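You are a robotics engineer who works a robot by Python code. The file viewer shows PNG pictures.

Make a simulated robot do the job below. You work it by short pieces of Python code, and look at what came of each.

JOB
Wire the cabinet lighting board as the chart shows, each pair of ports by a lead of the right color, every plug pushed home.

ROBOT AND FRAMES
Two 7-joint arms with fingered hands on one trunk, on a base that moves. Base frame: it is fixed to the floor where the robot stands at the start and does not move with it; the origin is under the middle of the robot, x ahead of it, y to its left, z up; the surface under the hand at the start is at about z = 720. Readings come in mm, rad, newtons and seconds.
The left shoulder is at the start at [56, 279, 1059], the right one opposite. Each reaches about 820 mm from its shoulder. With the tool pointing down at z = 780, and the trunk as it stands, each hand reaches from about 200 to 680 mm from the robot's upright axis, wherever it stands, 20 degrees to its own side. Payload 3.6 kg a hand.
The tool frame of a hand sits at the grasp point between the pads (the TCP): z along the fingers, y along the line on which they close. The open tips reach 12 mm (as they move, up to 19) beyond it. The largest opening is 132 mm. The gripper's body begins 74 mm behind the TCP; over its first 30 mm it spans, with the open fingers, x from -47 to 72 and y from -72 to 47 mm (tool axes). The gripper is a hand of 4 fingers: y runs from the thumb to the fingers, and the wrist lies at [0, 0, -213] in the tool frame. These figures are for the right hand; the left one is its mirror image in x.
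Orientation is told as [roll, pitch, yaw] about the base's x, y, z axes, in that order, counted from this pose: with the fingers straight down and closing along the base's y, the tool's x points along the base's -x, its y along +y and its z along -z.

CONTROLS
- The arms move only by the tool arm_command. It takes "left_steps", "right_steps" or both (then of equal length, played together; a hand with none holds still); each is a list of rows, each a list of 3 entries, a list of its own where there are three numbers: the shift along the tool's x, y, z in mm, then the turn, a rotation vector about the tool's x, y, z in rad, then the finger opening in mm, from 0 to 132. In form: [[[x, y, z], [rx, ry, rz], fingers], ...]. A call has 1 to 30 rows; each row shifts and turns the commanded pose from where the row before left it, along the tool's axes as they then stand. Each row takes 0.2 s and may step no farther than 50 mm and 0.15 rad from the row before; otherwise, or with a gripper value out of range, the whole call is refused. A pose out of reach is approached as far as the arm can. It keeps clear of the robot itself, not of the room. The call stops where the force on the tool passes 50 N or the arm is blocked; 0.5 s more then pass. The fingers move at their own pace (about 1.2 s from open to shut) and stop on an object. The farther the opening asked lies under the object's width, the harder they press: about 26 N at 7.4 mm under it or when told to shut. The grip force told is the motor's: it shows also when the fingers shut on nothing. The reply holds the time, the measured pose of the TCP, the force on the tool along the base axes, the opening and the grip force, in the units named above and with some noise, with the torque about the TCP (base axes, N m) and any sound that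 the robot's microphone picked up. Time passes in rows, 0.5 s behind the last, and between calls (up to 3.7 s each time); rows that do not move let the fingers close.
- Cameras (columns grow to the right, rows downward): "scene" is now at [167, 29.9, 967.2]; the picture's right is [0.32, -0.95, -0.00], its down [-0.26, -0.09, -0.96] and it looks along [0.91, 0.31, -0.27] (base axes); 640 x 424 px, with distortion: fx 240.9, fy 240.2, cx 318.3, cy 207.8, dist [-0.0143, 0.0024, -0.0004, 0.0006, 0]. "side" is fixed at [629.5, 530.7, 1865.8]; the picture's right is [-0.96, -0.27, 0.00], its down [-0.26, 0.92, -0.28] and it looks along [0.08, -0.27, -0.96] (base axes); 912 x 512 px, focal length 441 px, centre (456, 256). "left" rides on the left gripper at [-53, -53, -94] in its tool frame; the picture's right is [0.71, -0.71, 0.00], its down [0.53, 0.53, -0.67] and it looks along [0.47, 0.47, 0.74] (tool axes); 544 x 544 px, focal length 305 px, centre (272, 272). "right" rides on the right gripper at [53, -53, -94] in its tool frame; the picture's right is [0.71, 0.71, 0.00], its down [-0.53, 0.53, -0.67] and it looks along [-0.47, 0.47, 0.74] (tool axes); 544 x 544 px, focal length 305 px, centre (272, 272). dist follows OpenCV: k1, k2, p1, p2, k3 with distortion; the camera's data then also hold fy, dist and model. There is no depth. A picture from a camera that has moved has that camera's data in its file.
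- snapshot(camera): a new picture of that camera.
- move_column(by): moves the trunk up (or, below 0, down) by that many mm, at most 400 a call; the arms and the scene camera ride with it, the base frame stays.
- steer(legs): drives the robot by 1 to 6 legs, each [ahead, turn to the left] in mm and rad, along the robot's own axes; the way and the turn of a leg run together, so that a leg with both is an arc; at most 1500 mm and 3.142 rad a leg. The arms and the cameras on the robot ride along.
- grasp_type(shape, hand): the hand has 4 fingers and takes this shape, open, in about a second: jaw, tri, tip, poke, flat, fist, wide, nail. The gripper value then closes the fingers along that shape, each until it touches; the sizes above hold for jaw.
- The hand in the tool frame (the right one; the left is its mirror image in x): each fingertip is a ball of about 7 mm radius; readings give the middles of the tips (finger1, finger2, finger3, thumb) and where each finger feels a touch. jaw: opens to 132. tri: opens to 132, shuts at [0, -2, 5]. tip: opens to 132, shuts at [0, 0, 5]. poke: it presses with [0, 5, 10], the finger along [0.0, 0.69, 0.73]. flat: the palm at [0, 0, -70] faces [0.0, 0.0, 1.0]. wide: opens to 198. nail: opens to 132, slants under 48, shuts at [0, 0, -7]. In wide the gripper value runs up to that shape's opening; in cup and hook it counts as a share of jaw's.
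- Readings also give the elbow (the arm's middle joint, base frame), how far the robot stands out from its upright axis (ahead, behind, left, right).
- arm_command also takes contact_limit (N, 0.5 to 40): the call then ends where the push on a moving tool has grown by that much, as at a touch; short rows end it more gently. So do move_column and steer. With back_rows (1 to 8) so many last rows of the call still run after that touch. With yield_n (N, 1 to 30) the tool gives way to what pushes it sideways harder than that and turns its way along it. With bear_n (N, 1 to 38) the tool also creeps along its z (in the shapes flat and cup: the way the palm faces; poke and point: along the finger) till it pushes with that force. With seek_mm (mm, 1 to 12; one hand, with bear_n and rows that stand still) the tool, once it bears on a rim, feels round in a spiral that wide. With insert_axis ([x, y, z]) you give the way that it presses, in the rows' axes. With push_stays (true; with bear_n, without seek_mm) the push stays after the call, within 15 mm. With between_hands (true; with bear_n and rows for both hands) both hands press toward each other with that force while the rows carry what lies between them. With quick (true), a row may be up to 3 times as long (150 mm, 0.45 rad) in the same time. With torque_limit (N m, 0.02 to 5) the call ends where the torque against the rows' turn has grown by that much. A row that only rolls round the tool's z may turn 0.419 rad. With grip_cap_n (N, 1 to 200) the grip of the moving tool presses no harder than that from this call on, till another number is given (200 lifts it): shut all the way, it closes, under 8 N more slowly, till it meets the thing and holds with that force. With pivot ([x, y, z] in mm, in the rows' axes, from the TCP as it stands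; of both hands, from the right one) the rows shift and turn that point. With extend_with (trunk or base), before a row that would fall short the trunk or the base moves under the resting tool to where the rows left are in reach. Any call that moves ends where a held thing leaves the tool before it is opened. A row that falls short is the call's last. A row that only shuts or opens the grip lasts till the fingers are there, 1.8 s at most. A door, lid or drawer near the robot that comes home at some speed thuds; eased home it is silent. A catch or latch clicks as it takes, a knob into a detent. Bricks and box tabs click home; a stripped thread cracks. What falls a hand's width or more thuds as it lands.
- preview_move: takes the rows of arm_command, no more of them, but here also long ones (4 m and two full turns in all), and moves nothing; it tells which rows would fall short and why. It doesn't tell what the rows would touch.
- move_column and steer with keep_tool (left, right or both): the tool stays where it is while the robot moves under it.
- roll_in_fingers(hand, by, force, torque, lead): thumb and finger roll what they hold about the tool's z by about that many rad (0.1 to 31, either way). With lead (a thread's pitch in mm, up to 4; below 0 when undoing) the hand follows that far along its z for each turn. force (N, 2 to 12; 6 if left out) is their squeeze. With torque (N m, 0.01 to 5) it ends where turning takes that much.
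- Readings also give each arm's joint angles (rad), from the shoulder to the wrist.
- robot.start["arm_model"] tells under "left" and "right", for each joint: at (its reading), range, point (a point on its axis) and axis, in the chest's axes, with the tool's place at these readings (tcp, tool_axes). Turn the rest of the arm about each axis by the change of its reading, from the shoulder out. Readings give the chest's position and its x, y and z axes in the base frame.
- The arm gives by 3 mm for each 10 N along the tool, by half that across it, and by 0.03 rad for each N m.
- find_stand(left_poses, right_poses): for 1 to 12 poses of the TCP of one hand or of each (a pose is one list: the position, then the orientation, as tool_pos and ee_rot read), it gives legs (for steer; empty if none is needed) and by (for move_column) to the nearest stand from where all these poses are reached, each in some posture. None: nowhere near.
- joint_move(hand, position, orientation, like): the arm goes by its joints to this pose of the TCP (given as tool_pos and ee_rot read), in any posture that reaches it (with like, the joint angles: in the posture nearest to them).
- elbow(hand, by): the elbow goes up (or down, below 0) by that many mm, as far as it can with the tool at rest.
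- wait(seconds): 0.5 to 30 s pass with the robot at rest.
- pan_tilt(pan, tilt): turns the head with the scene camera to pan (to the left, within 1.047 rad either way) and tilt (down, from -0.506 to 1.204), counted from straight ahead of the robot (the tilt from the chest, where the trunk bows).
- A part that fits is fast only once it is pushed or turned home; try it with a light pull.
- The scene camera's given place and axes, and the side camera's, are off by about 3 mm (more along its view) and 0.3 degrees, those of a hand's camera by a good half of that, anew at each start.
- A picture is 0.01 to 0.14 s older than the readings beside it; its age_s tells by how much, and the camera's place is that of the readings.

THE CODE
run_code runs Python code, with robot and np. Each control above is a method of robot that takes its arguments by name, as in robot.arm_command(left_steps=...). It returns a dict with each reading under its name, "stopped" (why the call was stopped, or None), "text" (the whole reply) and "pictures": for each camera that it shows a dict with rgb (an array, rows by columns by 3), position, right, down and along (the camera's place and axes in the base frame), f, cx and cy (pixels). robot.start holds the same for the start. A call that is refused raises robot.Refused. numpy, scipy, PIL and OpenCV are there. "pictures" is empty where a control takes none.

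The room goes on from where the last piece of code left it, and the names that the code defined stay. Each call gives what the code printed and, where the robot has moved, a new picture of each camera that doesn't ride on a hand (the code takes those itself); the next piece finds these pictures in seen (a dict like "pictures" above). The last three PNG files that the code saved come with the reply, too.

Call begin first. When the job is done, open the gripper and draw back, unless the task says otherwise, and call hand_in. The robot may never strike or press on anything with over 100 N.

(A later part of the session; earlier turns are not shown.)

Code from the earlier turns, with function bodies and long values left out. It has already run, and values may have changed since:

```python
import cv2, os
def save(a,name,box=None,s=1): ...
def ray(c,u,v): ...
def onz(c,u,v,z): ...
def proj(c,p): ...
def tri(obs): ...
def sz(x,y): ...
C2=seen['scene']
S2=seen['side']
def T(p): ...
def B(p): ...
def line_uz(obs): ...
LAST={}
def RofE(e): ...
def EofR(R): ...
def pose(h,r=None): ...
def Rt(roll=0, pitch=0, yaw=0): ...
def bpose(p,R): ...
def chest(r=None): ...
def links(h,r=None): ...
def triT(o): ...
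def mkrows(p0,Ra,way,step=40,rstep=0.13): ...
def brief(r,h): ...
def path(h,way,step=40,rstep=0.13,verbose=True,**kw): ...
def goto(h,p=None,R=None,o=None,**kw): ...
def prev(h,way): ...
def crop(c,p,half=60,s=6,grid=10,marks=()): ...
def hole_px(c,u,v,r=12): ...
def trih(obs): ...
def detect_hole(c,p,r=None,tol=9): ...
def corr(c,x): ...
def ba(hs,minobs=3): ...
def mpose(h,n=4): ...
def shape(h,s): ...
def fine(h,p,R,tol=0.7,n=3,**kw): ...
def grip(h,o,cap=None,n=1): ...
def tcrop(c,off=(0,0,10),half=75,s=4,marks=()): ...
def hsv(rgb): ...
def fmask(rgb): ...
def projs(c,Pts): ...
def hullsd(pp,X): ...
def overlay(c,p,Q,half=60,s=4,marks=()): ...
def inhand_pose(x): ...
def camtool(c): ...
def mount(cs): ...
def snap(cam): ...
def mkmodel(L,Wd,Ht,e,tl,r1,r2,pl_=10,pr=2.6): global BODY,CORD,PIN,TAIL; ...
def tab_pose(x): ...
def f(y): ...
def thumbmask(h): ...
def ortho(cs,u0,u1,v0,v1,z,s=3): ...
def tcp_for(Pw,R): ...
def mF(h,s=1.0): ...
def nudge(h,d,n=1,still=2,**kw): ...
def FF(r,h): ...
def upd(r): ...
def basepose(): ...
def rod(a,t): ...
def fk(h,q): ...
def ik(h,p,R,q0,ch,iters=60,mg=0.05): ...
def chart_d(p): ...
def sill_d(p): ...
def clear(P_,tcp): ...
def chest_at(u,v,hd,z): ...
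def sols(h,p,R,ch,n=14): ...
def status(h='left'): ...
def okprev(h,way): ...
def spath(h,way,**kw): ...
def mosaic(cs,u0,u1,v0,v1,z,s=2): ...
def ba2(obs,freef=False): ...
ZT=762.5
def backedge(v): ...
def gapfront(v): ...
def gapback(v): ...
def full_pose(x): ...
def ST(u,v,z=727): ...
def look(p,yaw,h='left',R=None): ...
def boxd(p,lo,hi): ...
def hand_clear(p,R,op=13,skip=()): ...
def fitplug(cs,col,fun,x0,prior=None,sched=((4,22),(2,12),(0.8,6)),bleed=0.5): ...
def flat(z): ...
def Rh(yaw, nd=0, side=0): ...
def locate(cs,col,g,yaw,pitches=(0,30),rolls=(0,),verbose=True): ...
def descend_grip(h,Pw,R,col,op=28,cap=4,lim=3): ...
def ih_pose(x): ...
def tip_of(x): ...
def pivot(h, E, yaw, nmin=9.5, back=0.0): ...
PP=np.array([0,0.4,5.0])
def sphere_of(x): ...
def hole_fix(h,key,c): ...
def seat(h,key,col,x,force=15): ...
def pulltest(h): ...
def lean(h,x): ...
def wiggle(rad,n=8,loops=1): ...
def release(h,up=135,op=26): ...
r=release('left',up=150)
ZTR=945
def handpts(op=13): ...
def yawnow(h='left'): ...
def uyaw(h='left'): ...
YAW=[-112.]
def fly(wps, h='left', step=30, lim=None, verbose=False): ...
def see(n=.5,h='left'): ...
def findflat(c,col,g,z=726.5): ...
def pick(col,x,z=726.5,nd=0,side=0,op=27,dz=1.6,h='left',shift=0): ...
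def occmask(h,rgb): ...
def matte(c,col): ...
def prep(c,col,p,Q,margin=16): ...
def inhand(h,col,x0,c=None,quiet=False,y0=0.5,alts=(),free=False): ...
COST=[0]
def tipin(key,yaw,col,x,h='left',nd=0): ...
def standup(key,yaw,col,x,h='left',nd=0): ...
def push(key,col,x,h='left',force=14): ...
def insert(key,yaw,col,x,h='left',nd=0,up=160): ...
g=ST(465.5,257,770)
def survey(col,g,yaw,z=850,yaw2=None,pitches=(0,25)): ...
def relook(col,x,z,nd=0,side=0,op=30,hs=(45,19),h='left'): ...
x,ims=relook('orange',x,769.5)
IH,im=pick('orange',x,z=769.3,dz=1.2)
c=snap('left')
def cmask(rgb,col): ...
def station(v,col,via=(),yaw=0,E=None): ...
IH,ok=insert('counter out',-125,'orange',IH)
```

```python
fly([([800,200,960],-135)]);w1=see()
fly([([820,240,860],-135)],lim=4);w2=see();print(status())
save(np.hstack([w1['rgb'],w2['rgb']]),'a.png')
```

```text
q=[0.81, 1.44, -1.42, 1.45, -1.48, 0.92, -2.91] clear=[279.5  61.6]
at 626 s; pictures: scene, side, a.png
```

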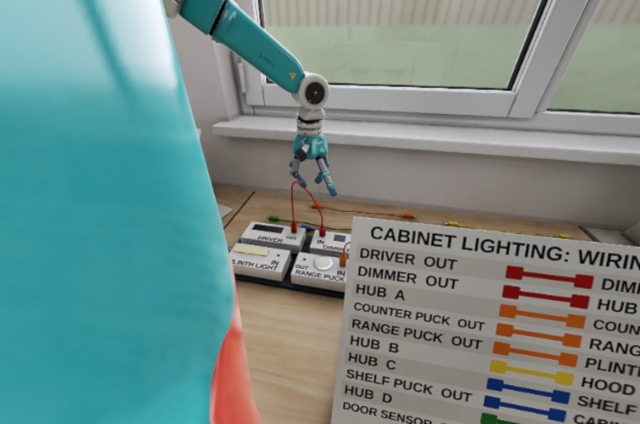

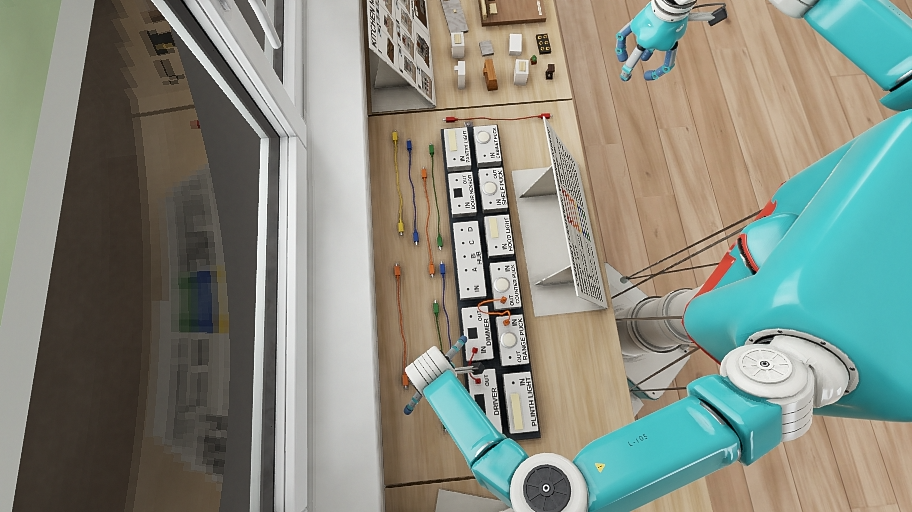

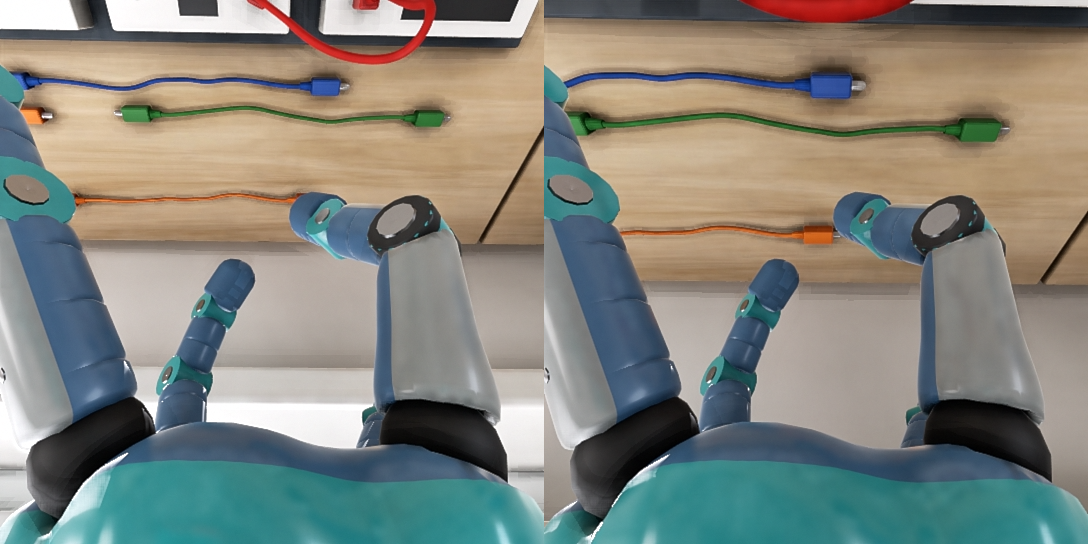

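```python
def toT(c):
    d=dict(c)
    for k in ['position','right','down','along']: d[k]=T(c[k])
    return d
def luz(obs):
    A=np.zeros((2,2));b=np.zeros(2)
    for c,u,v in obs:
        o,d=ray(c,u,v);o=o[[0,2]];d=d[[0,2]];d/=np.linalg.norm(d);M=np.eye(2)-np.outer(d,d);A+=M;b+=M@o
    return np.linalg.solve(A,b)
print('table edge',onz(w1,272,241,720),onz(w2,272,283,720))
g=w1['rgb'][340:420,300].mean(1);print(g[::3].round())
print('sill low',luz([(w1,300,368),(toT(C2),320,157)]),'sill top',luz([(w1,300,398),(toT(C2),320,150)]),luz([(w1,300,398),(toT(S2),373,256)]))
x,im=findflat(w2,'orange',[904,243,90])
for sd in (8,10,12):
    R=Rh(-90,0,sd);print(sd,hand_clear(tcp_for([x[0],x[1],730.5],R),R,22))
```

```text
table edge [966.7 199.9 720. ] [968.  238.4 720. ]
[166. 165. 163. 159. 157. 147. 143. 141. 136. 146. 182. 196. 198. 198. 196. 197. 196. 193. 192. 197. 205. 232. 255. 255. 250. 249. 248.]
sill low [961.9 910.2] sill top [967.2 934. ] [932.  950.9]
flat [902.2 240.3  90.6] 0.017
8 {'outer': {'table': 11.4}, 'pinch': {'table': 1.1, 'wall': 15.5}, 'body': {'wall': 5.1}, 'wrist': {'wall': 2.2}}
10 {'outer': {'table': 11.4}, 'pinch': {'table': 0.5, 'wall': 16.8}, 'body': {'wall': 10.2}, 'wrist': {'wall': 9.7}}
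12 {'outer': {'table': 11.3}, 'pinch': {'table': -0.0, 'wall': 18.2}, 'body': {'wall': 15.3}, 'wrist': {'wall': 17.2}}
at 626 s; pictures: none, as the robot has not moved
```

```python
def sill_d(p):
    return min(np.hypot(max(0,930-p[0]),max(0,p[2]-950,905-p[2])),np.hypot(max(0,965-p[0]),max(0,p[2]-950)),1010-p[0])
def shift_nonrev(col,x,dest,side=10,op=23,z=726.5):
    yaw=x[2]-180;R=Rh(yaw,0,side);h='left'
    grip(h,op);p=tcp_for([x[0],x[1],z+1.2+np.sin(np.radians(abs(side)))*(op/2+6)],R)
    fly([(p+[-30,0,70],yaw,0,side),(p+[0,0,22],yaw,0,side)],lim=4,step=15)
    c=see();x,im=findflat(c,col,x);p[:2]=tcp_for([x[0],x[1],0],R)[:2]
    fine(h,p+[0,0,13],R,tol=0.8);r=goto(h,p,R,step=2,verbose=False,contact_limit=3)
    q,Q=mpose(h,2);print('at',q-p,FF(LAST,h),status())
    r=grip(h,0,cap=4,n=3);print(r['left_opening'],r.get('left_touch'))
    if r['left_opening']<5: raise RuntimeError('no grip')
    fly([(q+[-5,0,20],yaw,0,side),([dest[0],dest[1],q[2]+20],yaw,0,side),([dest[0],dest[1],q[2]+2],yaw,0,side)],lim=3,step=8)
    grip(h,28,n=2);fly([([dest[0]-15,dest[1],800],yaw)],lim=4,step=15)
    return im
im=shift_nonrev('orange',x,[857,290])
fly([([835,310,ZTR],-90),([820,350,ZTR],90),([850,295,800],90,0,-4)],lim=4)
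c=see();x,im2=findflat(c,'orange',[857,290,90])
save(np.hstack([im,im2,cv2.resize(c['rgb'],(440,440))]),'a.png',s=.75)
```

```text
LOW CLEARANCE [245.7   8.2]
flat [901.5 241.4  89.9] 0.023
at [-1.2 -0.9 -0.3] [-0.  -0.3  0.8] q=[0.7, 1.02, -1.37, 0.74, -1.47, 0.72, -2.43] clear=[230.2  16.1]
5.0 [None, [-0.2, 8.0, 5.9], None, [-0.2, -5.3, 7.6]]
flat [859.6 289.1  89.6] 0.025
at 670 s; pictures: scene, side, a.png
```

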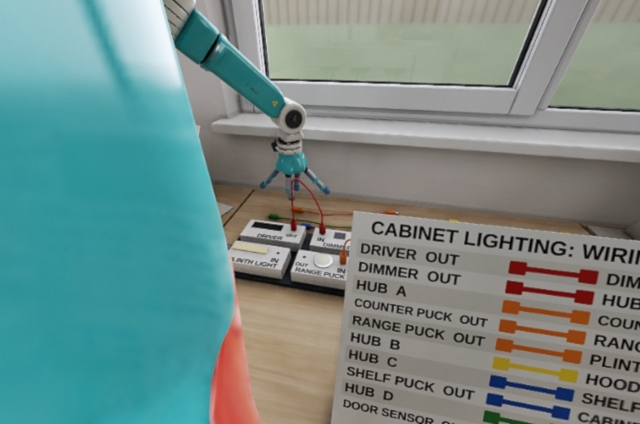

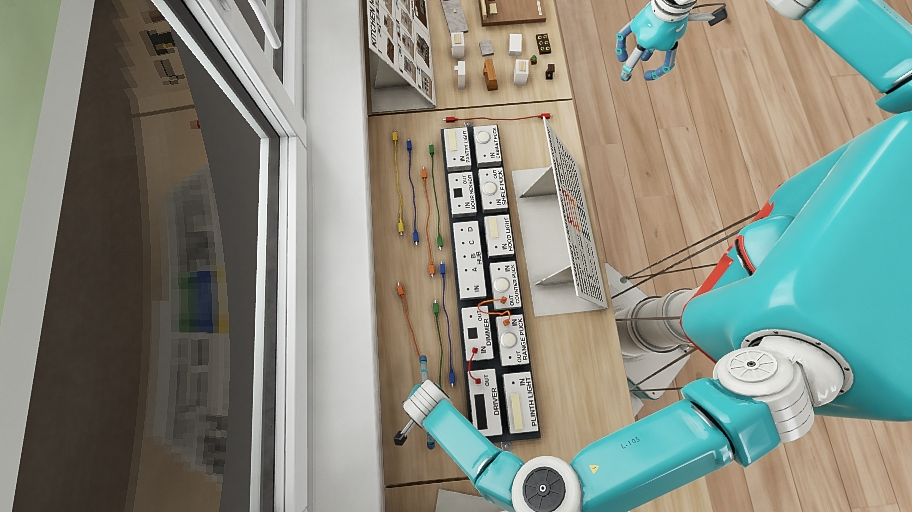

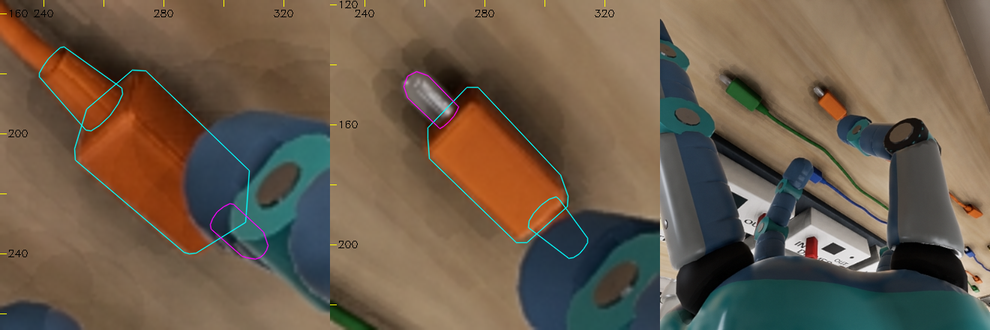

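```python
IH,im=pick('orange',x,side=-3,shift=-1.5,dz=1.2)
IH=station(345,'orange',via=[([835,330,790],80),([795,355,805],30)])
grip('left',0,cap=5)
fly([([810,345,880],10),([815,340,950],20)],lim=4,step=20)
r=upd(robot.move_column(by=90));print(r['stopped'],chest()[0],pose('left')[0])
fly([([790,440,1040],0),([640,450,1030],-20)],step=20);print(status())
c=see(2);sc=snap('scene');IH,im=inhand('left','orange',IH,c)
save(np.hstack([c['rgb'],cv2.resize(im,(544,544))]),'a.png',s=.8)
```

```text
clear {'outer': {'table': 9.7}, 'pinch': {'table': 0.7}}
at [ 0.7 -0.3 -0.1] [-0.1  0.1  0.1] None
op 5.9 [None, [-0.6, 7.2, 5.8], None, [0.0, -5.8, 6.0]]
Traceback (most recent call last):
  File "code65", line 2, in <module>
    IH,im=pick('orange',x,side=-3,shift=-1.5,dz=1.2)
          ~~~~^^^^^^^^^^^^^^^^^^^^^^^^^^^^^^^^^^^^^^
  File "code54", line 16, in pick
    if not(t and t[1] and t[3]) or r[h+'_opening']<6: raise RuntimeError('no grip')
                                                      ^^^^^^^^^^^^^^^^^^^^^^^^^^^^^
RuntimeError: no grip
at 682 s; pictures: scene, side
```

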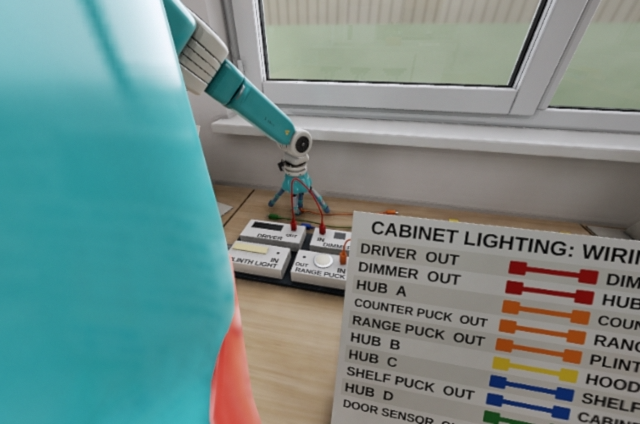

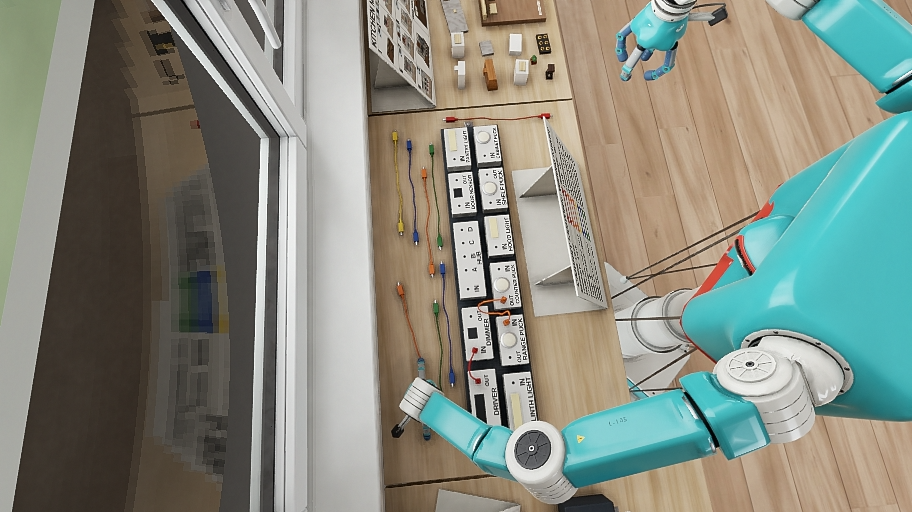

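```python
def held(h='left'):
    t=LAST.get(h+'_touch');return bool(t and t[1] and t[3] and 9.5<t[1][1]-t[3][1]<18)
def pick(col,x,z=726.5,nd=0,side=0,op=25,dz=1.2,h='left',shift=-1.5):
    yaw=YAW[0]+((x[2]-YAW[0]+180)%360-180);R=Rh(yaw,nd,side)
    hd=np.array([np.cos(np.radians(yaw)),np.sin(np.radians(yaw)),0])
    Pw=np.array([x[0],x[1],z+dz+abs(np.sin(np.radians(side)))*(op/2+6)])+hd*shift
    p=tcp_for(Pw,R);print('clear',hand_clear(p,R,op))
    grip(h,op);fly([(p+[0,0,16],yaw,nd,side)],lim=4,step=15)
    fine(h,p+[0,0,13],R,tol=0.8)
    r=goto(h,p,R,step=2,verbose=False,contact_limit=3)
    q,Q=mpose(h,2);e=q-p
    if np.linalg.norm(e[:2])>1.3 or (e[2]>1.2 and not r['stopped']):
        nudge(h,-e,2,0,contact_limit=3);q,Q=mpose(h,2);e=q-p
    print('at',e,FF(LAST,h),LAST.get(h+'_touch'))
    if np.linalg.norm(e)>3: raise RuntimeError('not at grasp')
    r=grip(h,0,cap=4,n=3);print('op',r[h+'_opening'],r.get(h+'_touch'))
    if not held(h): raise RuntimeError('no grip')
    goto(h,q+[0,0,22],R,step=6,verbose=False,contact_limit=4)
    return inhand(h,col,[0,0,6,-nd])
q,Q=pose('left');goto('left',q+[0,0,22],Q,step=6,verbose=False,contact_limit=4)
IH,im=inhand('left','orange',[0,0,6,0]);print(held(),LAST['left_fingertips'])
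IH=station(345,'orange',via=[([835,330,790],80),([795,355,805],30)])
grip('left',0,cap=5)
fly([([810,345,880],10),([815,340,950],20)],lim=4,step=20)
r=upd(robot.move_column(by=90));print(r['stopped'],chest()[0],pose('left')[0])
fly([([790,440,1040],0),([640,450,1030],-20)],step=20);print(status())
c=see(2);sc=snap('scene');IH,im=inhand('left','orange',IH,c)
save(np.hstack([c['rgb'],cv2.resize(im,(544,544))]),'a.png',s=.8)
```

```text
ih [-3.2, 0.5, 8.1, 7.0, -5.2, -0.7] c0.047 pinch [-3.6 -2.7] tip [-26.    2.6  11. ]
True [[-87.2, -0.1, -1.8], [0.3, 11.0, 6.0], [83.7, -0.2, 0.1], [-0.5, -10.8, 5.8]]
station clear {'outer': {'board': -5.9, 'table': 20.7}, 'pinch': {'board': 1.8}}
pivot end [ 1.2 -1.1 -1.3] [ 2.2 -0.4  0.5]
ih [-2.9, 0.6, 9.1, 46.1, -1.7, 0.9] c0.012 pinch [-5.  -0.7] tip [-18.9   1.3  25.7]
Traceback (most recent call last):
  File "code66", line 23, in <module>
    IH=station(345,'orange',via=[([835,330,790],80),([795,355,805],30)])
  File "code61", line 18, in station
    if not(48<x[3]<85) or COST[0]>0.12: raise RuntimeError('check pivot')
                                        ^^^^^^^^^^^^^^^^^^^^^^^^^^^^^^^^^
RuntimeError: check pivot
at 704 s; pictures: scene, side, b.png
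```

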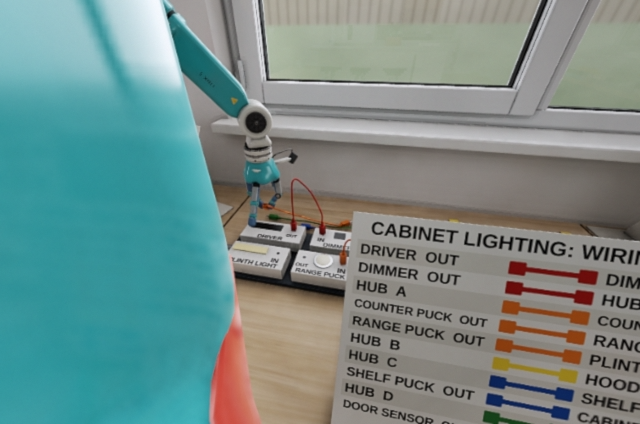

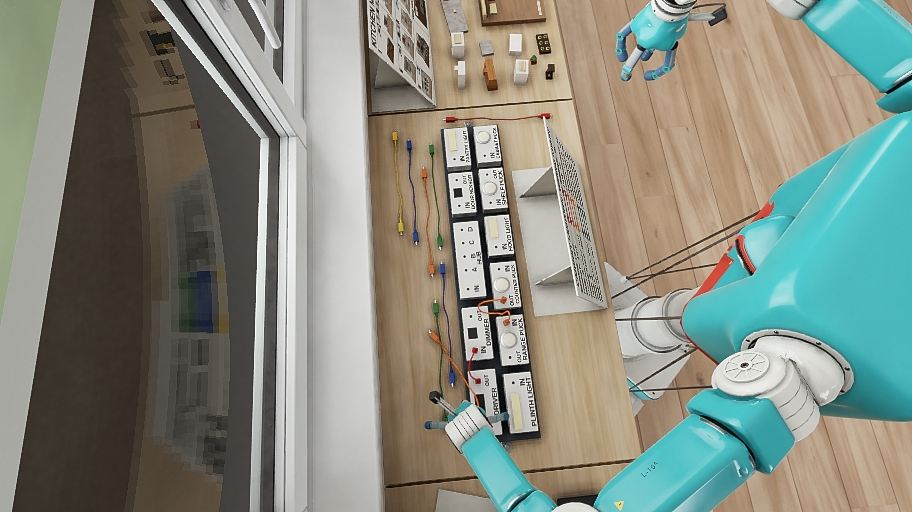

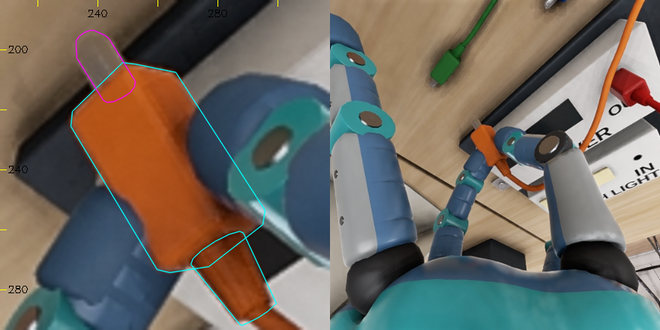

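```python
def pivot(h,E,yaw,nmin=8.8,depth=11,again=False):
    n=np.array([np.cos(np.radians(yaw)),np.sin(np.radians(yaw)),0]);E=np.array([E[0],E[1],ZT])
    def W(d,z,al):
        R=Rh(yaw,al);return (tcp_for(E+n*d+[0,0,z],R),R)
    p,R=W(17,14 if not again else 2,0 if not again else 3);goto(h,p,R,step=10,verbose=False,contact_limit=5);fine(h,p,R,tol=0.6)
    way=[W(17,4,1),W(17,-2,3)] if not again else []
    way+=[W(16.5,-7,6),W(14.5,-depth,8),W(11.5,-depth,7.5),W(nmin,-depth,7)]
    r=path(h,way,step=1.6,rstep=0.04,contact_limit=8,verbose=False)
    q,Q=mpose(h,2);e=q-way[-1][0]
    if e@n>0.6 and not r['stopped']:
        nudge(h,-n*(e@n),2,1,contact_limit=6);q,Q=mpose(h,1);e=q-way[-1][0]
    print('pivot end',e,FF(LAST,h),LAST.get(h+'_touch'))
    p,R=W(14,-6,5);p2,R2=W(16,38,0)
    path(h,[(p,R),(p2,R2)],step=8,verbose=False,contact_limit=5)
def station(v,col,via=(),yaw=0,E=None):
    E=[backedge(v),v] if E is None else E
    n=np.array([np.cos(np.radians(yaw)),np.sin(np.radians(yaw))])
    fly(list(via)+[([*(np.array(E)+17*n),800],yaw)],lim=4,step=20)
    pivot('left',E,yaw)
    c=snap('left');x,im=inhand('left',col,[0,0,7,62],c,alts=(40,))
    if 25<x[3]<53 and COST[0]<0.12:
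        pivot('left',E,yaw,nmin=8,depth=12.5,again=True);c=snap('left');x,im=inhand('left',col,[0,0,7,62],c,alts=(40,))
    save(np.hstack([im,cv2.resize(c['rgb'],(440,440))]),'b.png',s=.7)
    if not(50<x[3]<85) or COST[0]>0.12: raise RuntimeError('check pivot')
    return x
pivot('left',[backedge(345),345],0,nmin=8,depth=12.5,again=True)
c=snap('left');IH,im=inhand('left','orange',[0,0,7,62],c,alts=(40,))
if IH[3]>52:
    grip('left',0,cap=5)
    fly([([810,335,880],10),([815,330,950],20)],lim=4,step=20)
    r=upd(robot.move_column(by=90));print(r['stopped'],chest()[0],pose('left')[0])
    fly([([790,440,1040],0),([640,450,1030],-20)],step=20);print(status())
    c=see(2);sc=snap('scene');IH,im=inhand('left','orange',IH,c)
save(np.hstack([c['rgb'],cv2.resize(im,(544,544))]),'a.png',s=.8)
```

```text
pivot end [ 0.3  0.2 -0.2] [ 4.7 -0.  -0.8] [None, [0.3, 8.2, 6.7], None, [0.3, -5.1, 4.8]]
ih [-3.4, 0.7, 8.5, 56.4, -2.2, 0.8] c0.014 pinch [-4.8  0.9] tip [-16.1   1.5  27.7]
None [ 144.8  158.  1342.3] [ 816.1  331.  1039.2]
q=[-0.08, 2.28, -1.19, 2.25, -1.36, 0.22, -1.06] clear=[333.2 291.6]
ih [-3.6, 0.7, 8.8, 49.3, -2.2, -0.4] c0.015 pinch [-5.2  0.2] tip [-18.6   1.6  26.2]
at 733 s; pictures: scene, side, a.png
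```

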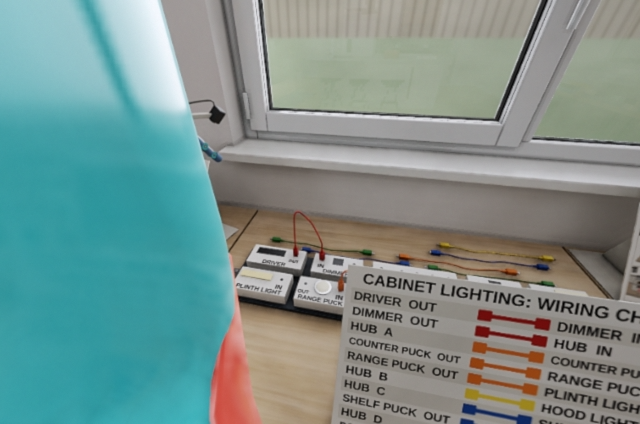

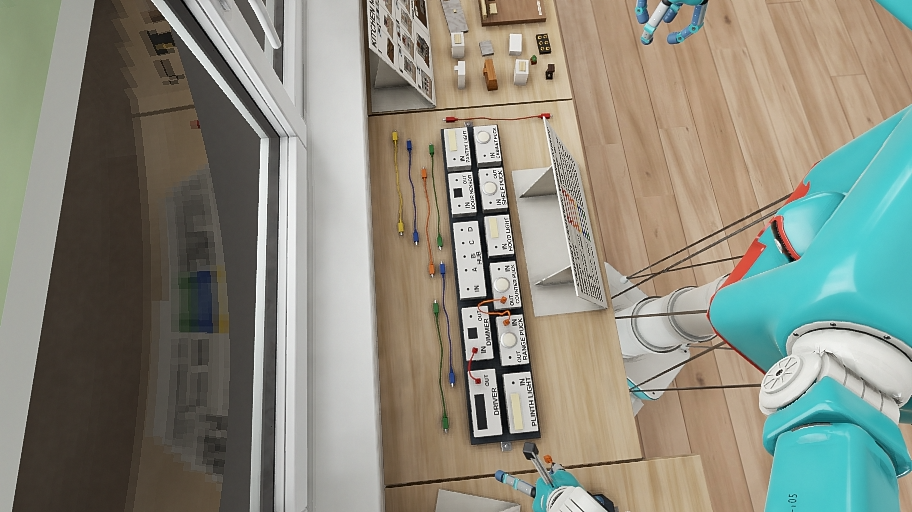

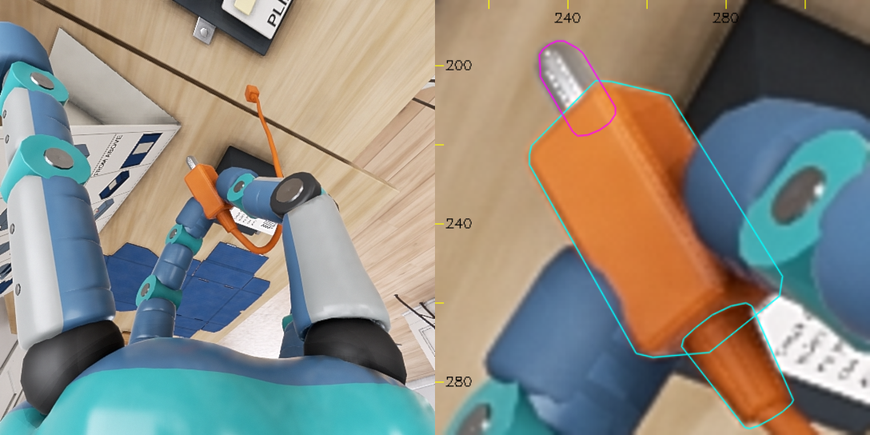

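```python
def wallarc(E,yaw,col,x,target=76,h='left'):
    n=np.array([np.cos(np.radians(yaw)),np.sin(np.radians(yaw)),0]);R=Rh(yaw)
    S_=np.array([E[0],E[1],ZT-3])-n*2.6;sp=sphere_of(x)
    p=S_-n*6-R@sp;fly([(p+[0,0,22],yaw)],lim=4,step=15);fine(h,p+[0,0,10],R,tol=1)
    off=sp-PP;L=np.hypot(off[0],off[2]);a0=np.degrees(np.arctan2(off[2],-off[0]));way=[(p,R)]
    for f_ in (0,0.33,0.66,1.0):
        a=np.radians(a0+(target+4-x[3])*f_);way.append((S_-R@(PP+np.array([-L*np.cos(a),off[1],L*np.sin(a)])),R))
    r=path(h,way,step=1.5,contact_limit=7,verbose=False)
    q,Q=pose(h);path(h,[(q-n*3,R),(q-n*3+[0,0,25],R)],step=8,verbose=False,contact_limit=4)
    return inhand(h,col,[0,0,x[2],target],alts=(x[3],))
p2,e=tri([(c,315,117),(toT(seen['side']),547.5,459.5)]);off=p2-pose('left')[0];print(p2,e,off)
td=np.array([478,345,743])-off;print(td)
fly([([590,410,1000],-20),(td+[0,0,25],-20),(td,-20),(td+[25,-20,-30],-20),([570,262,830],-10)],step=14,lim=4);print(status())
IH,im=inhand('left','orange',IH)
IH,im2=wallarc([597,264],0,'orange',IH)
save(np.hstack([im,im2]),'a.png',s=.7)
```

```text
[595.1 444.9 789.7] [array([ 0.3, -0.4]), array([-0. ,  0.2])] [ -44.6   -6.3 -240.9]
[522.6 351.3 983.9]
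PREVIEW left hand would fall short: row 2, 3, 4 (row 2: joint 4, 5 at its end (1 is at the shoulder); short by 47.0 mm and 0.0 rad; another posture of the arm reaches the last pose; with extend_with the robot looks for a place from which the rows are in reach)
Traceback (most recent call last):
  File "code68", line 14, in <module>
    fly([([590,410,1000],-20),(td+[0,0,25],-20),(td,-20),(td+[25,-20,-30],-20),([570,262,830],-10)],step=14,lim=4);print(status())
    ~~~^^^^^^^^^^^^^^^^^^^^^^^^^^^^^^^^^^^^^^^^^^^^^^^^^^^^^^^^^^^^^^^^^^^^^^^^^^^^^^^^^^^^^^^^^^^^^^^^^^^^^^^^^^^
  File "code53", line 27, in fly
    if not okprev(h,way): raise RuntimeError('preview')
                          ^^^^^^^^^^^^^^^^^^^^^^^^^^^^^
RuntimeError: preview
at 735 s; pictures: scene, side
```

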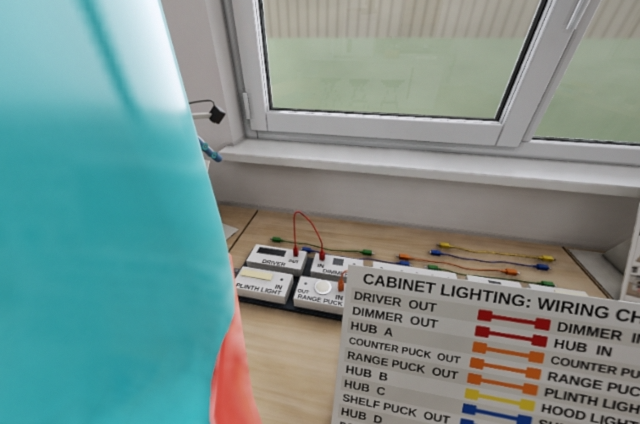

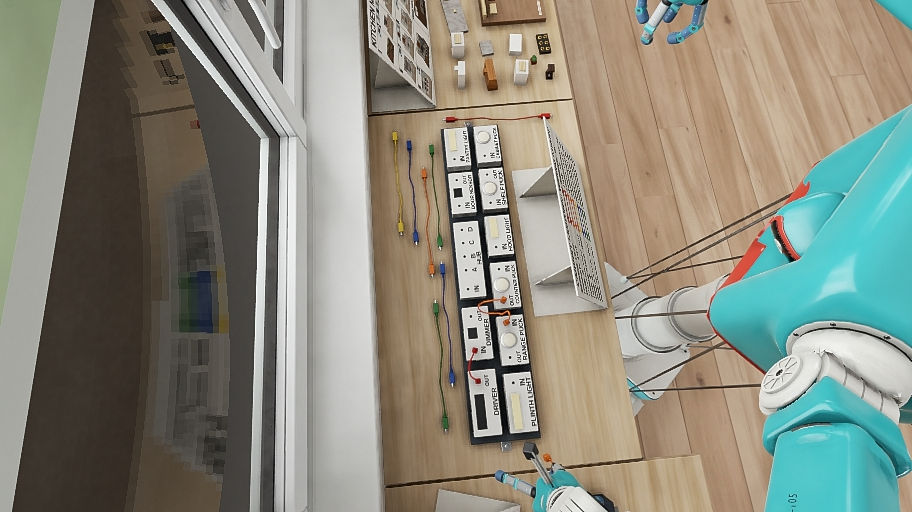

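```python
r=upd(robot.move_column(by=50));print(r['stopped'],chest()[0],pose('left')[0])
td=np.array([527,356,975.])
fly([([600,420,1010],-20,15),(td+[0,0,20],-20,20),(td,-20,20)],step=14,lim=4);print(status());sd_=snap('side')
fly([(td+[25,-25,-35],-20,15),([570,262,830],-10)],step=14,lim=4);print(status())
r=upd(robot.move_column(by=-90,keep_tool='left'));print(r['stopped'],chest()[0],pose('left')[0],status())
IH,im=inhand('left','orange',IH)
IH,im2=wallarc([597,264],0,'orange',IH)
save(np.hstack([im,im2]),'a.png',s=.7)
```

```text
None [ 143.6  157.2 1391.6] [ 639.5  450.7 1080.5]
q=[-0.08, 1.63, -0.9, 2.25, -1.85, 0.92, -0.44] clear=[194.4 327.7]
q=[-0.01, 1.07, -0.93, 1.85, -2.47, 0.99, -0.07] clear=[103.7 315. ]
None [ 144.1  158.2 1305. ] [570.2 259.8 831.5] q=[-0.03, 1.26, -0.83, 2.15, -2.37, 1.11, 0.01] clear=[104.3 314.1]
ih [-3.8, 0.8, 8.7, 51.1, -3.0, 0.1] c0.017 pinch [-5.2  0.7] tip [-18.3   2.   26.5]
ih [-1.7, 0.7, 9.4, 69.5, -1.4, -0.5] c0.014 pinch [-4.7  0.1] tip [-9.7  1.2 30.9]
at 768 s; pictures: scene, side, a.png
```

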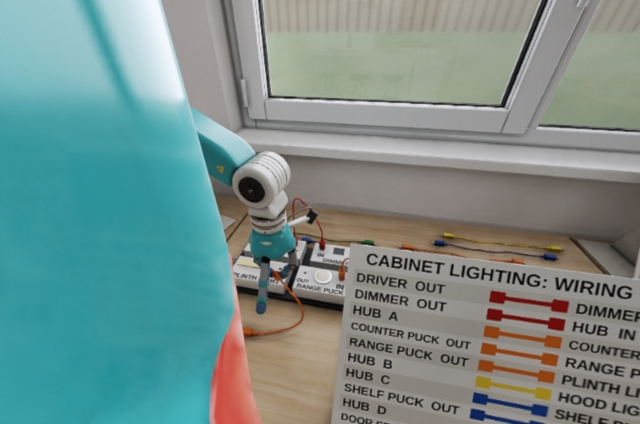

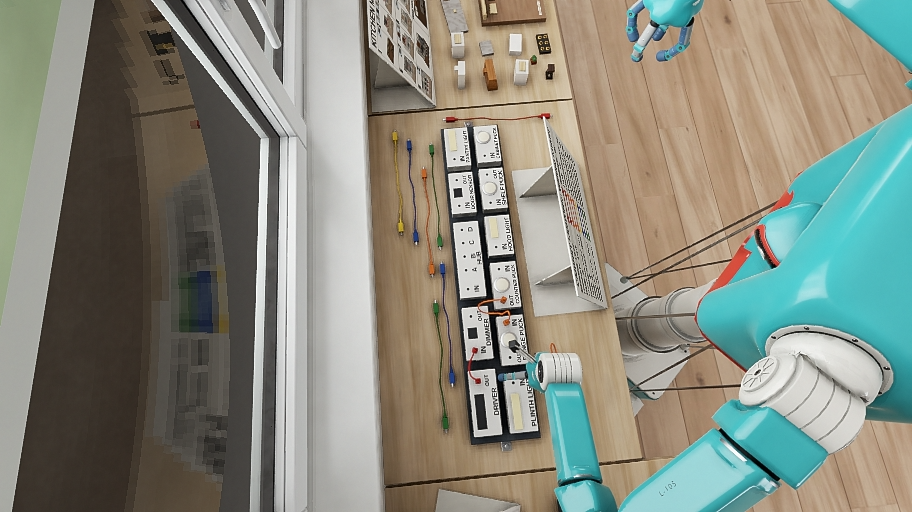

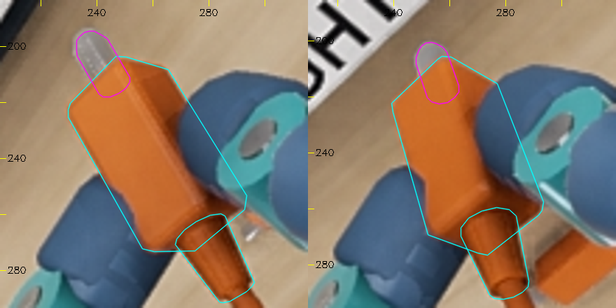

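```python
fly([([605,250,830],-45)],lim=4,step=15)
IH,ok=insert('range out',-45,'orange',IH)
if ok:
    fly([([650,330,ZTR],-45)]);sc=snap('scene');print(status())
```

```text
clear {'outer': {'board': 6.5, 'plugs': 24.8}, 'pinch': {'board': 4.5}}
ih [-1.7, 0.7, 9.3, 70.2, -1.8, -0.5] c0.015 pinch [-4.7  0.2] tip [-9.5  1.4 31. ]
hole seen off [0.2 0.3]
left p=[632.6 221.5 791.9] rpy=[  0.2   0.  -45. ] F=[-0.   0.4  2.4] op=5.0 gf=5.4 elb=[ 619.5  457.8 1173.3] stop=stopped in row 7 (left hand): the force on the tool changed by as much as was asked; the commanded pose now lies on the row's line, as far along as the tool got
ih [-1.2, 0.7, 8.8, 74.3, -2.1, -0.8] c0.014 pinch [-4.   0.1] tip [-7.4  1.5 30.9]
sphere [-1.7  1.1  1.3] [-0.1  1.1  2.2]
 lean [-0.3  0.6] sphere [-0.5  1.3  0.8] F [-0.4  0.6  3.8] c0.009 [ 0.8  1.   8.2 90.7]
  HEARD snap
 push: tip [-0.4 -0.4 -8.6] lean [-2.2  1.1] F [-0.7  1.9 14. ] None snap True [ 1.1  1.2  6.  92.6]
pull [-0.7 -1.3 -3. ] rose 1.6
left p=[640.3 217.  945.6] rpy=[ -0.3  -0.1 -44.9] F=[ 0.1 -0.3  0.2] op=25.6 gf=0.1 elb=[ 642.3  483.  1279.9] stop=None
SEATED range out 5
q=[0.02, 1.87, -0.85, 2.24, -1.88, 0.74, -0.83] clear=[205.4 248.2]
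at 804 s; pictures: scene, side, a.png
```

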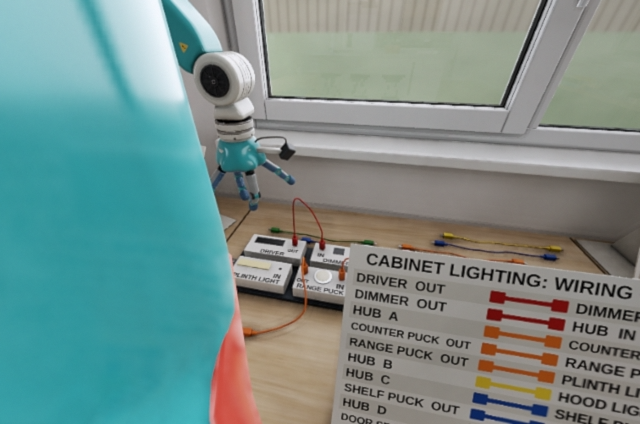

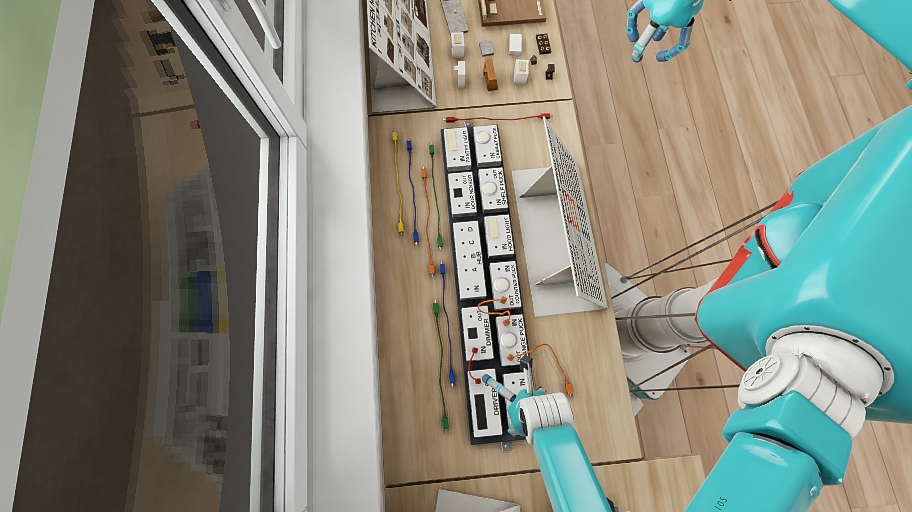

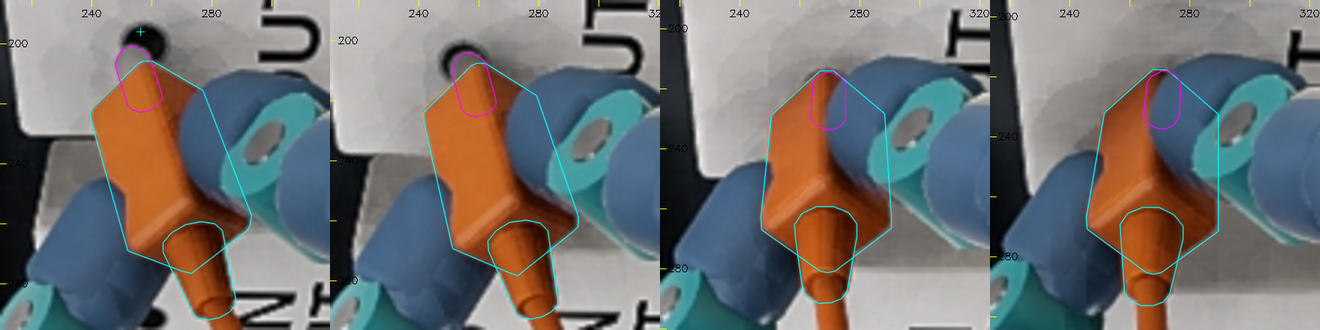

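```python
g=ST(569,388);print(g)
fly([([600,370,925],40),([540,330,850],100)],lim=4);c=see();print(status())
x,im=findflat(c,'orange',[g[0]-3,g[1]+3,100])
x,ims=relook('orange',x,726.5,hs=(22,))
IH,im=pick('orange',x,shift=-0.5);ims.append(im);print(status())
save(np.hstack(ims),'a.png',s=.6)
IH=station(0,'orange',via=[([535,335,800],140)],yaw=180,E=[597.5,345]);print(status())
```

```text
[504.6 300.2 727. ]
q=[-0.25, 1.48, -0.82, 2.32, -2.49, 0.95, 2.04] clear=[164.5 346.3]
flat [500.5 305.4  96.3] 0.023
flat [501.2 305.3  96.1] 0.026
clear {'outer': {'table': 8.7}, 'pinch': {'table': 0.7}}
at [-1.2  0.9 -1.2] [-0.2 -0.4  0.4] [None, [-0.9, 17.8, 13.5], None, None]
op 9.9 [None, [0.2, 7.3, 4.2], None, [-0.1, -6.3, 6.4]]
ih [-1.5, 0.7, 5.8, 6.8, -1.0, -0.6] c0.031 pinch [-1.6 -0.6] tip [-24.4   1.1   8.5]
q=[-0.18, 1.11, -0.97, 2.04, -2.69, 1.0, 1.96] clear=[131.  352.6]
pivot end [0.6 0.4 0.8] [-2.3  0.4 -0.6] [None, [0.0, 6.2, 4.3], None, [0.6, -7.0, 5.2]]
ih [-2.8, 0.4, 7.6, 48.9, 2.0, 0.5] c0.030 pinch [-3.8  0.4] tip [-17.9  -0.4  24.9]
pivot end [-0.3 -1.4  0.8] [-1.8 -0.1 -0.8] [None, [-0.5, 6.7, 5.4], None, [0.3, -6.0, 4.6]]
ih [-3.2, 0.5, 7.6, 49.9, 1.0, 0.5] c0.030 pinch [-4.   0.7] tip [-18.    0.1  25.2]
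Traceback (most recent call last):
  File "code71", line 8, in <module>
    IH=station(0,'orange',via=[([535,335,800],140)],yaw=180,E=[597.5,345]);print(status())
  File "code67", line 25, in station
    if not(50<x[3]<85) or COST[0]>0.12: raise RuntimeError('check pivot')
                                        ^^^^^^^^^^^^^^^^^^^^^^^^^^^^^^^^^
RuntimeError: check pivot
at 866 s; pictures: scene, side, a.png, b.png
```

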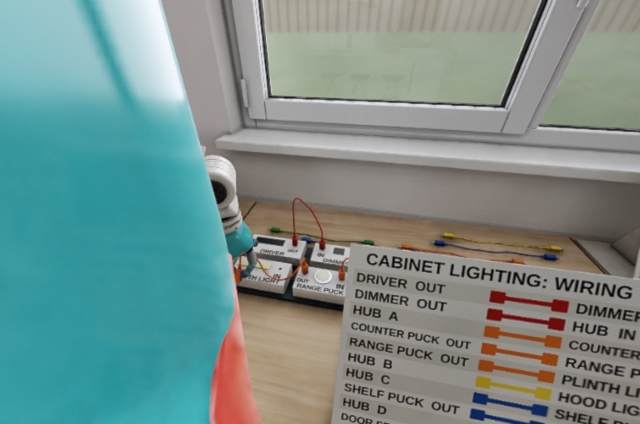

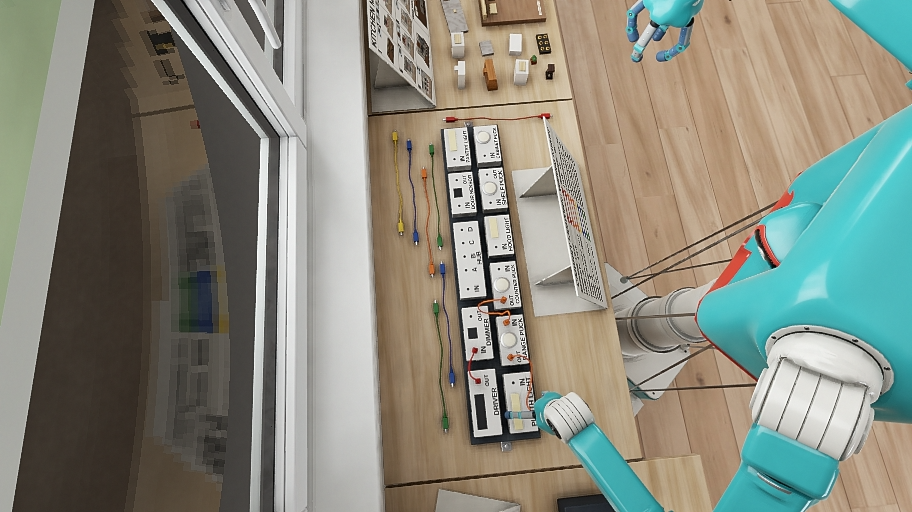

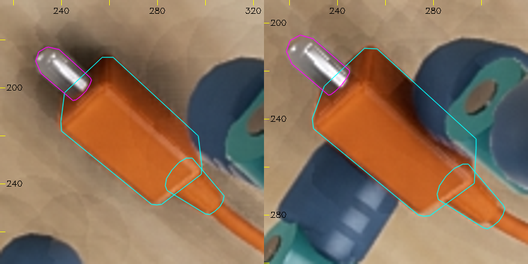

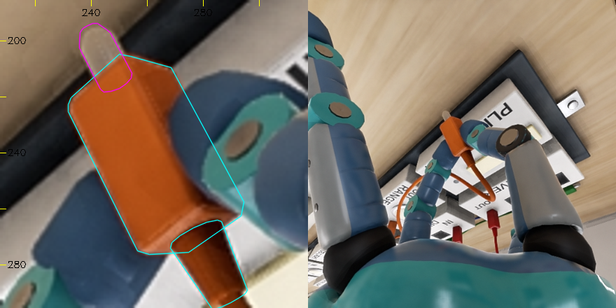

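```python
def wallarc(E,yaw,col,x,target=76,h='left',so=3.5):
    n=np.array([np.cos(np.radians(yaw)),np.sin(np.radians(yaw)),0]);R=Rh(yaw)
    S_=np.array([E[0],E[1],ZT-2.5])-n*2.6;sp=sphere_of(x)
    p=S_-n*so-R@sp;fly([(p+[0,0,22],yaw)],lim=4,step=15);fine(h,p+[0,0,10],R,tol=0.8)
    off=sp-PP;L=np.hypot(off[0],off[2]);a0=np.degrees(np.arctan2(off[2],-off[0]));way=[(p,R)]
    for f_ in (0,0.33,0.66,1.0):
        a=np.radians(a0+(target+6-x[3])*f_);way.append((S_-R@(PP+np.array([-L*np.cos(a),off[1],L*np.sin(a)])),R))
    r=path(h,way,step=1.5,contact_limit=7,verbose=False)
    q,Q=pose(h);path(h,[(q-n*3,R),(q-n*3+[0,0,25],R)],step=8,verbose=False,contact_limit=4)
    return inhand(h,col,[0,0,x[2],target],alts=(x[3],))
def station(v,col,via=(),yaw=0,E=None):
    E=[backedge(v),v] if E is None else E
    n=np.array([np.cos(np.radians(yaw)),np.sin(np.radians(yaw))])
    fly(list(via)+[([*(np.array(E)+17*n),800],yaw)],lim=4,step=20)
    pivot('left',E,yaw)
    c=snap('left');x,im=inhand('left',col,[0,0,7,62],c,alts=(40,))
    save(np.hstack([im,cv2.resize(c['rgb'],(440,440))]),'b.png',s=.7)
    if not(42<x[3]<85) or COST[0]>0.12: raise RuntimeError('check pivot')
    return x
IH,im=inhand('left','orange',[0,0,7,50])
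IH,im=wallarc([gapfront(345),345],180,'orange',IH);save(im,'b.png',s=.6)
if IH[3]>60:
    grip('left',0,cap=5)
    fly([([650,310,822],135)],lim=4,step=15)
    IH,ok=insert('plinth in',122,'orange',IH)
```

```text
ih [-3.2, 0.5, 7.6, 50.0, 0.9, 0.4] c0.029 pinch [-4.   0.8] tip [-17.9   0.2  25.2]
ih [-2.3, 0.6, 8.2, 66.9, 0.7, -0.2] c0.029 pinch [-3.9  0.8] tip [-11.3   0.3  29.4]
clear {'outer': {'board': 6.5, 'plugs': 18.6}, 'pinch': {'board': 4.5}}
ih [-2.2, 0.2, 7.2, 61.7, 1.4, 1.0] c0.073 pinch [-3.   0.9] tip [-13.1  -0.4  27.4]
hole seen off [ 0.3 -0.3]
left p=[646.5 264.8 789.5] rpy=[ -0.1  -0.3 121.9] F=[ 1.  -0.6  2.2] op=3.0 gf=5.1 elb=[ 539.5  508.2 1117.7] stop=stopped in row 9 (left hand): the force on the tool changed by as much as was asked; the commanded pose now lies on the row's line, as far along as the tool got
ih [-2.1, 0.4, 7.8, 62.7, 4.1, 0.3] c0.029 pinch [-3.4  0.5] tip [-12.6  -1.2  28.2]
sphere [ 0.3 -0.8  1.1] [ 1.  -1.   2.4]
 lean [3.3 1.1] sphere [-0.4 -1.3 -2. ] F [ 0.7 -0.4  2.6] c0.055 [-0.6  0.7  6.2 90.5]
 lean [ 3.3 -0.7] sphere [ 0.8 -0.5 -0.6] F [ 0.6 -0.5  2.4] c0.051 [-0.5  0.6  6.1 92.1]
 lean [ 1.2 -0.3] sphere [ 0.5  0.1 -2.3] F [ 0.2 -0.5  3. ] c0.037 [-0.7  0.7  5.9 90.6]
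 push: tip [-0.4  1.5 -4.7] lean [-1.2  7.6] F [-2.7 -2.  13.4] None snap False [-0.9  1.   3.3 82.5]
  HEARD snap
 push: tip [  0.4  -0.3 -10. ] lean [-0.   1.5] F [-2.7 -1.3 16.1] None snap True [-0.6  0.7  0.6 88.2]
pull [-0.6 -4.2 -2.1] rose 0.9
left p=[641.6 272.4 938.2] rpy=[  0.1   0.4 122.3] F=[-0.1  0.   0.1] op=25.9 gf=0.0 elb=[ 566.4  553.1 1198. ] stop=None
SEATED plinth in 6
at 929 s; pictures: scene, side, b.png, a.png
```

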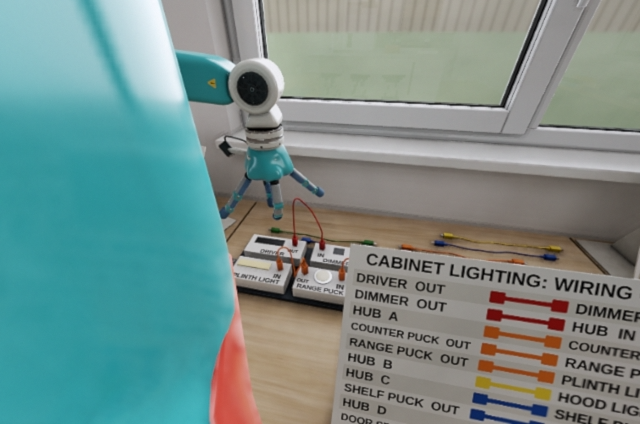

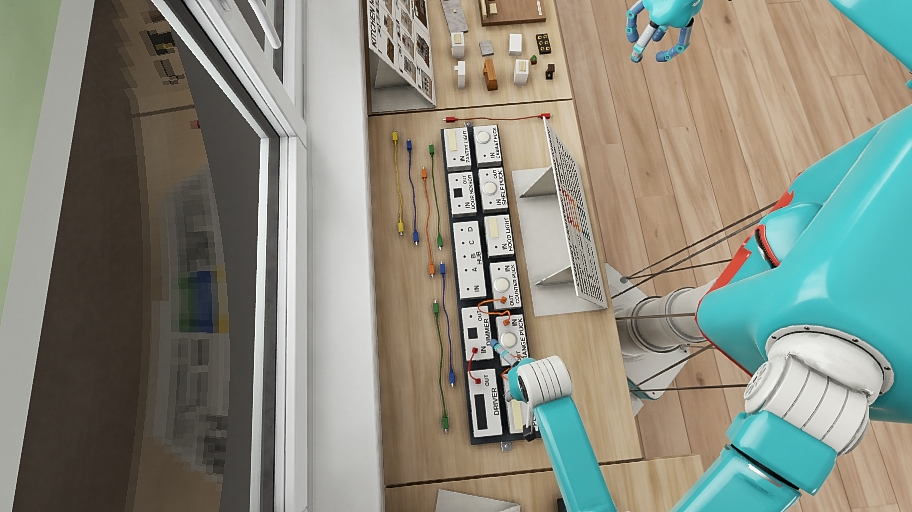

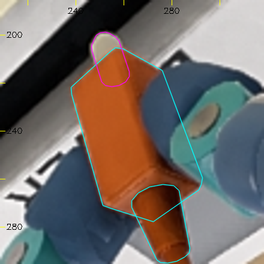

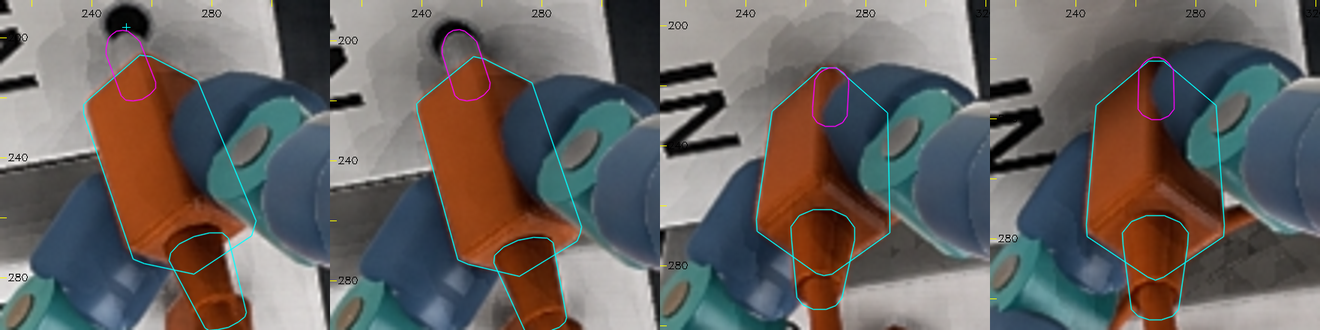

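```python
fly([([660,270,1000],60),([660,250,1080],-10)]);print(status())
r=upd(robot.steer(legs=[[0,np.radians(-90-basepose()[2])]]));print(r['stopped'],basepose())
upd(robot.pan_tilt(pan=0.2,tilt=1.0))
b=basepose();r=upd(robot.steer(legs=[[0,np.radians(-90-b[2])],[200,0]]));print(r['stopped'],basepose())
print(brief(r,'left'))
```

```text
q=[-0.32, 1.67, 0.2, 2.27, -1.56, 1.41, -0.27] clear=[222.5 297.8]
None [173.1 157.6 -90.7]
None [175.4 -42.7 -89.7]
left p=[ 623.8 -311.9 1078.8] rpy=[  0.1  -0.1 -51.2] F=[ 0.6 -0.2 -0.2] op=25.9 gf=0.1 elb=[ 768.3  -62.2 1338. ] stop=None
at 940 s; pictures: scene, side
```

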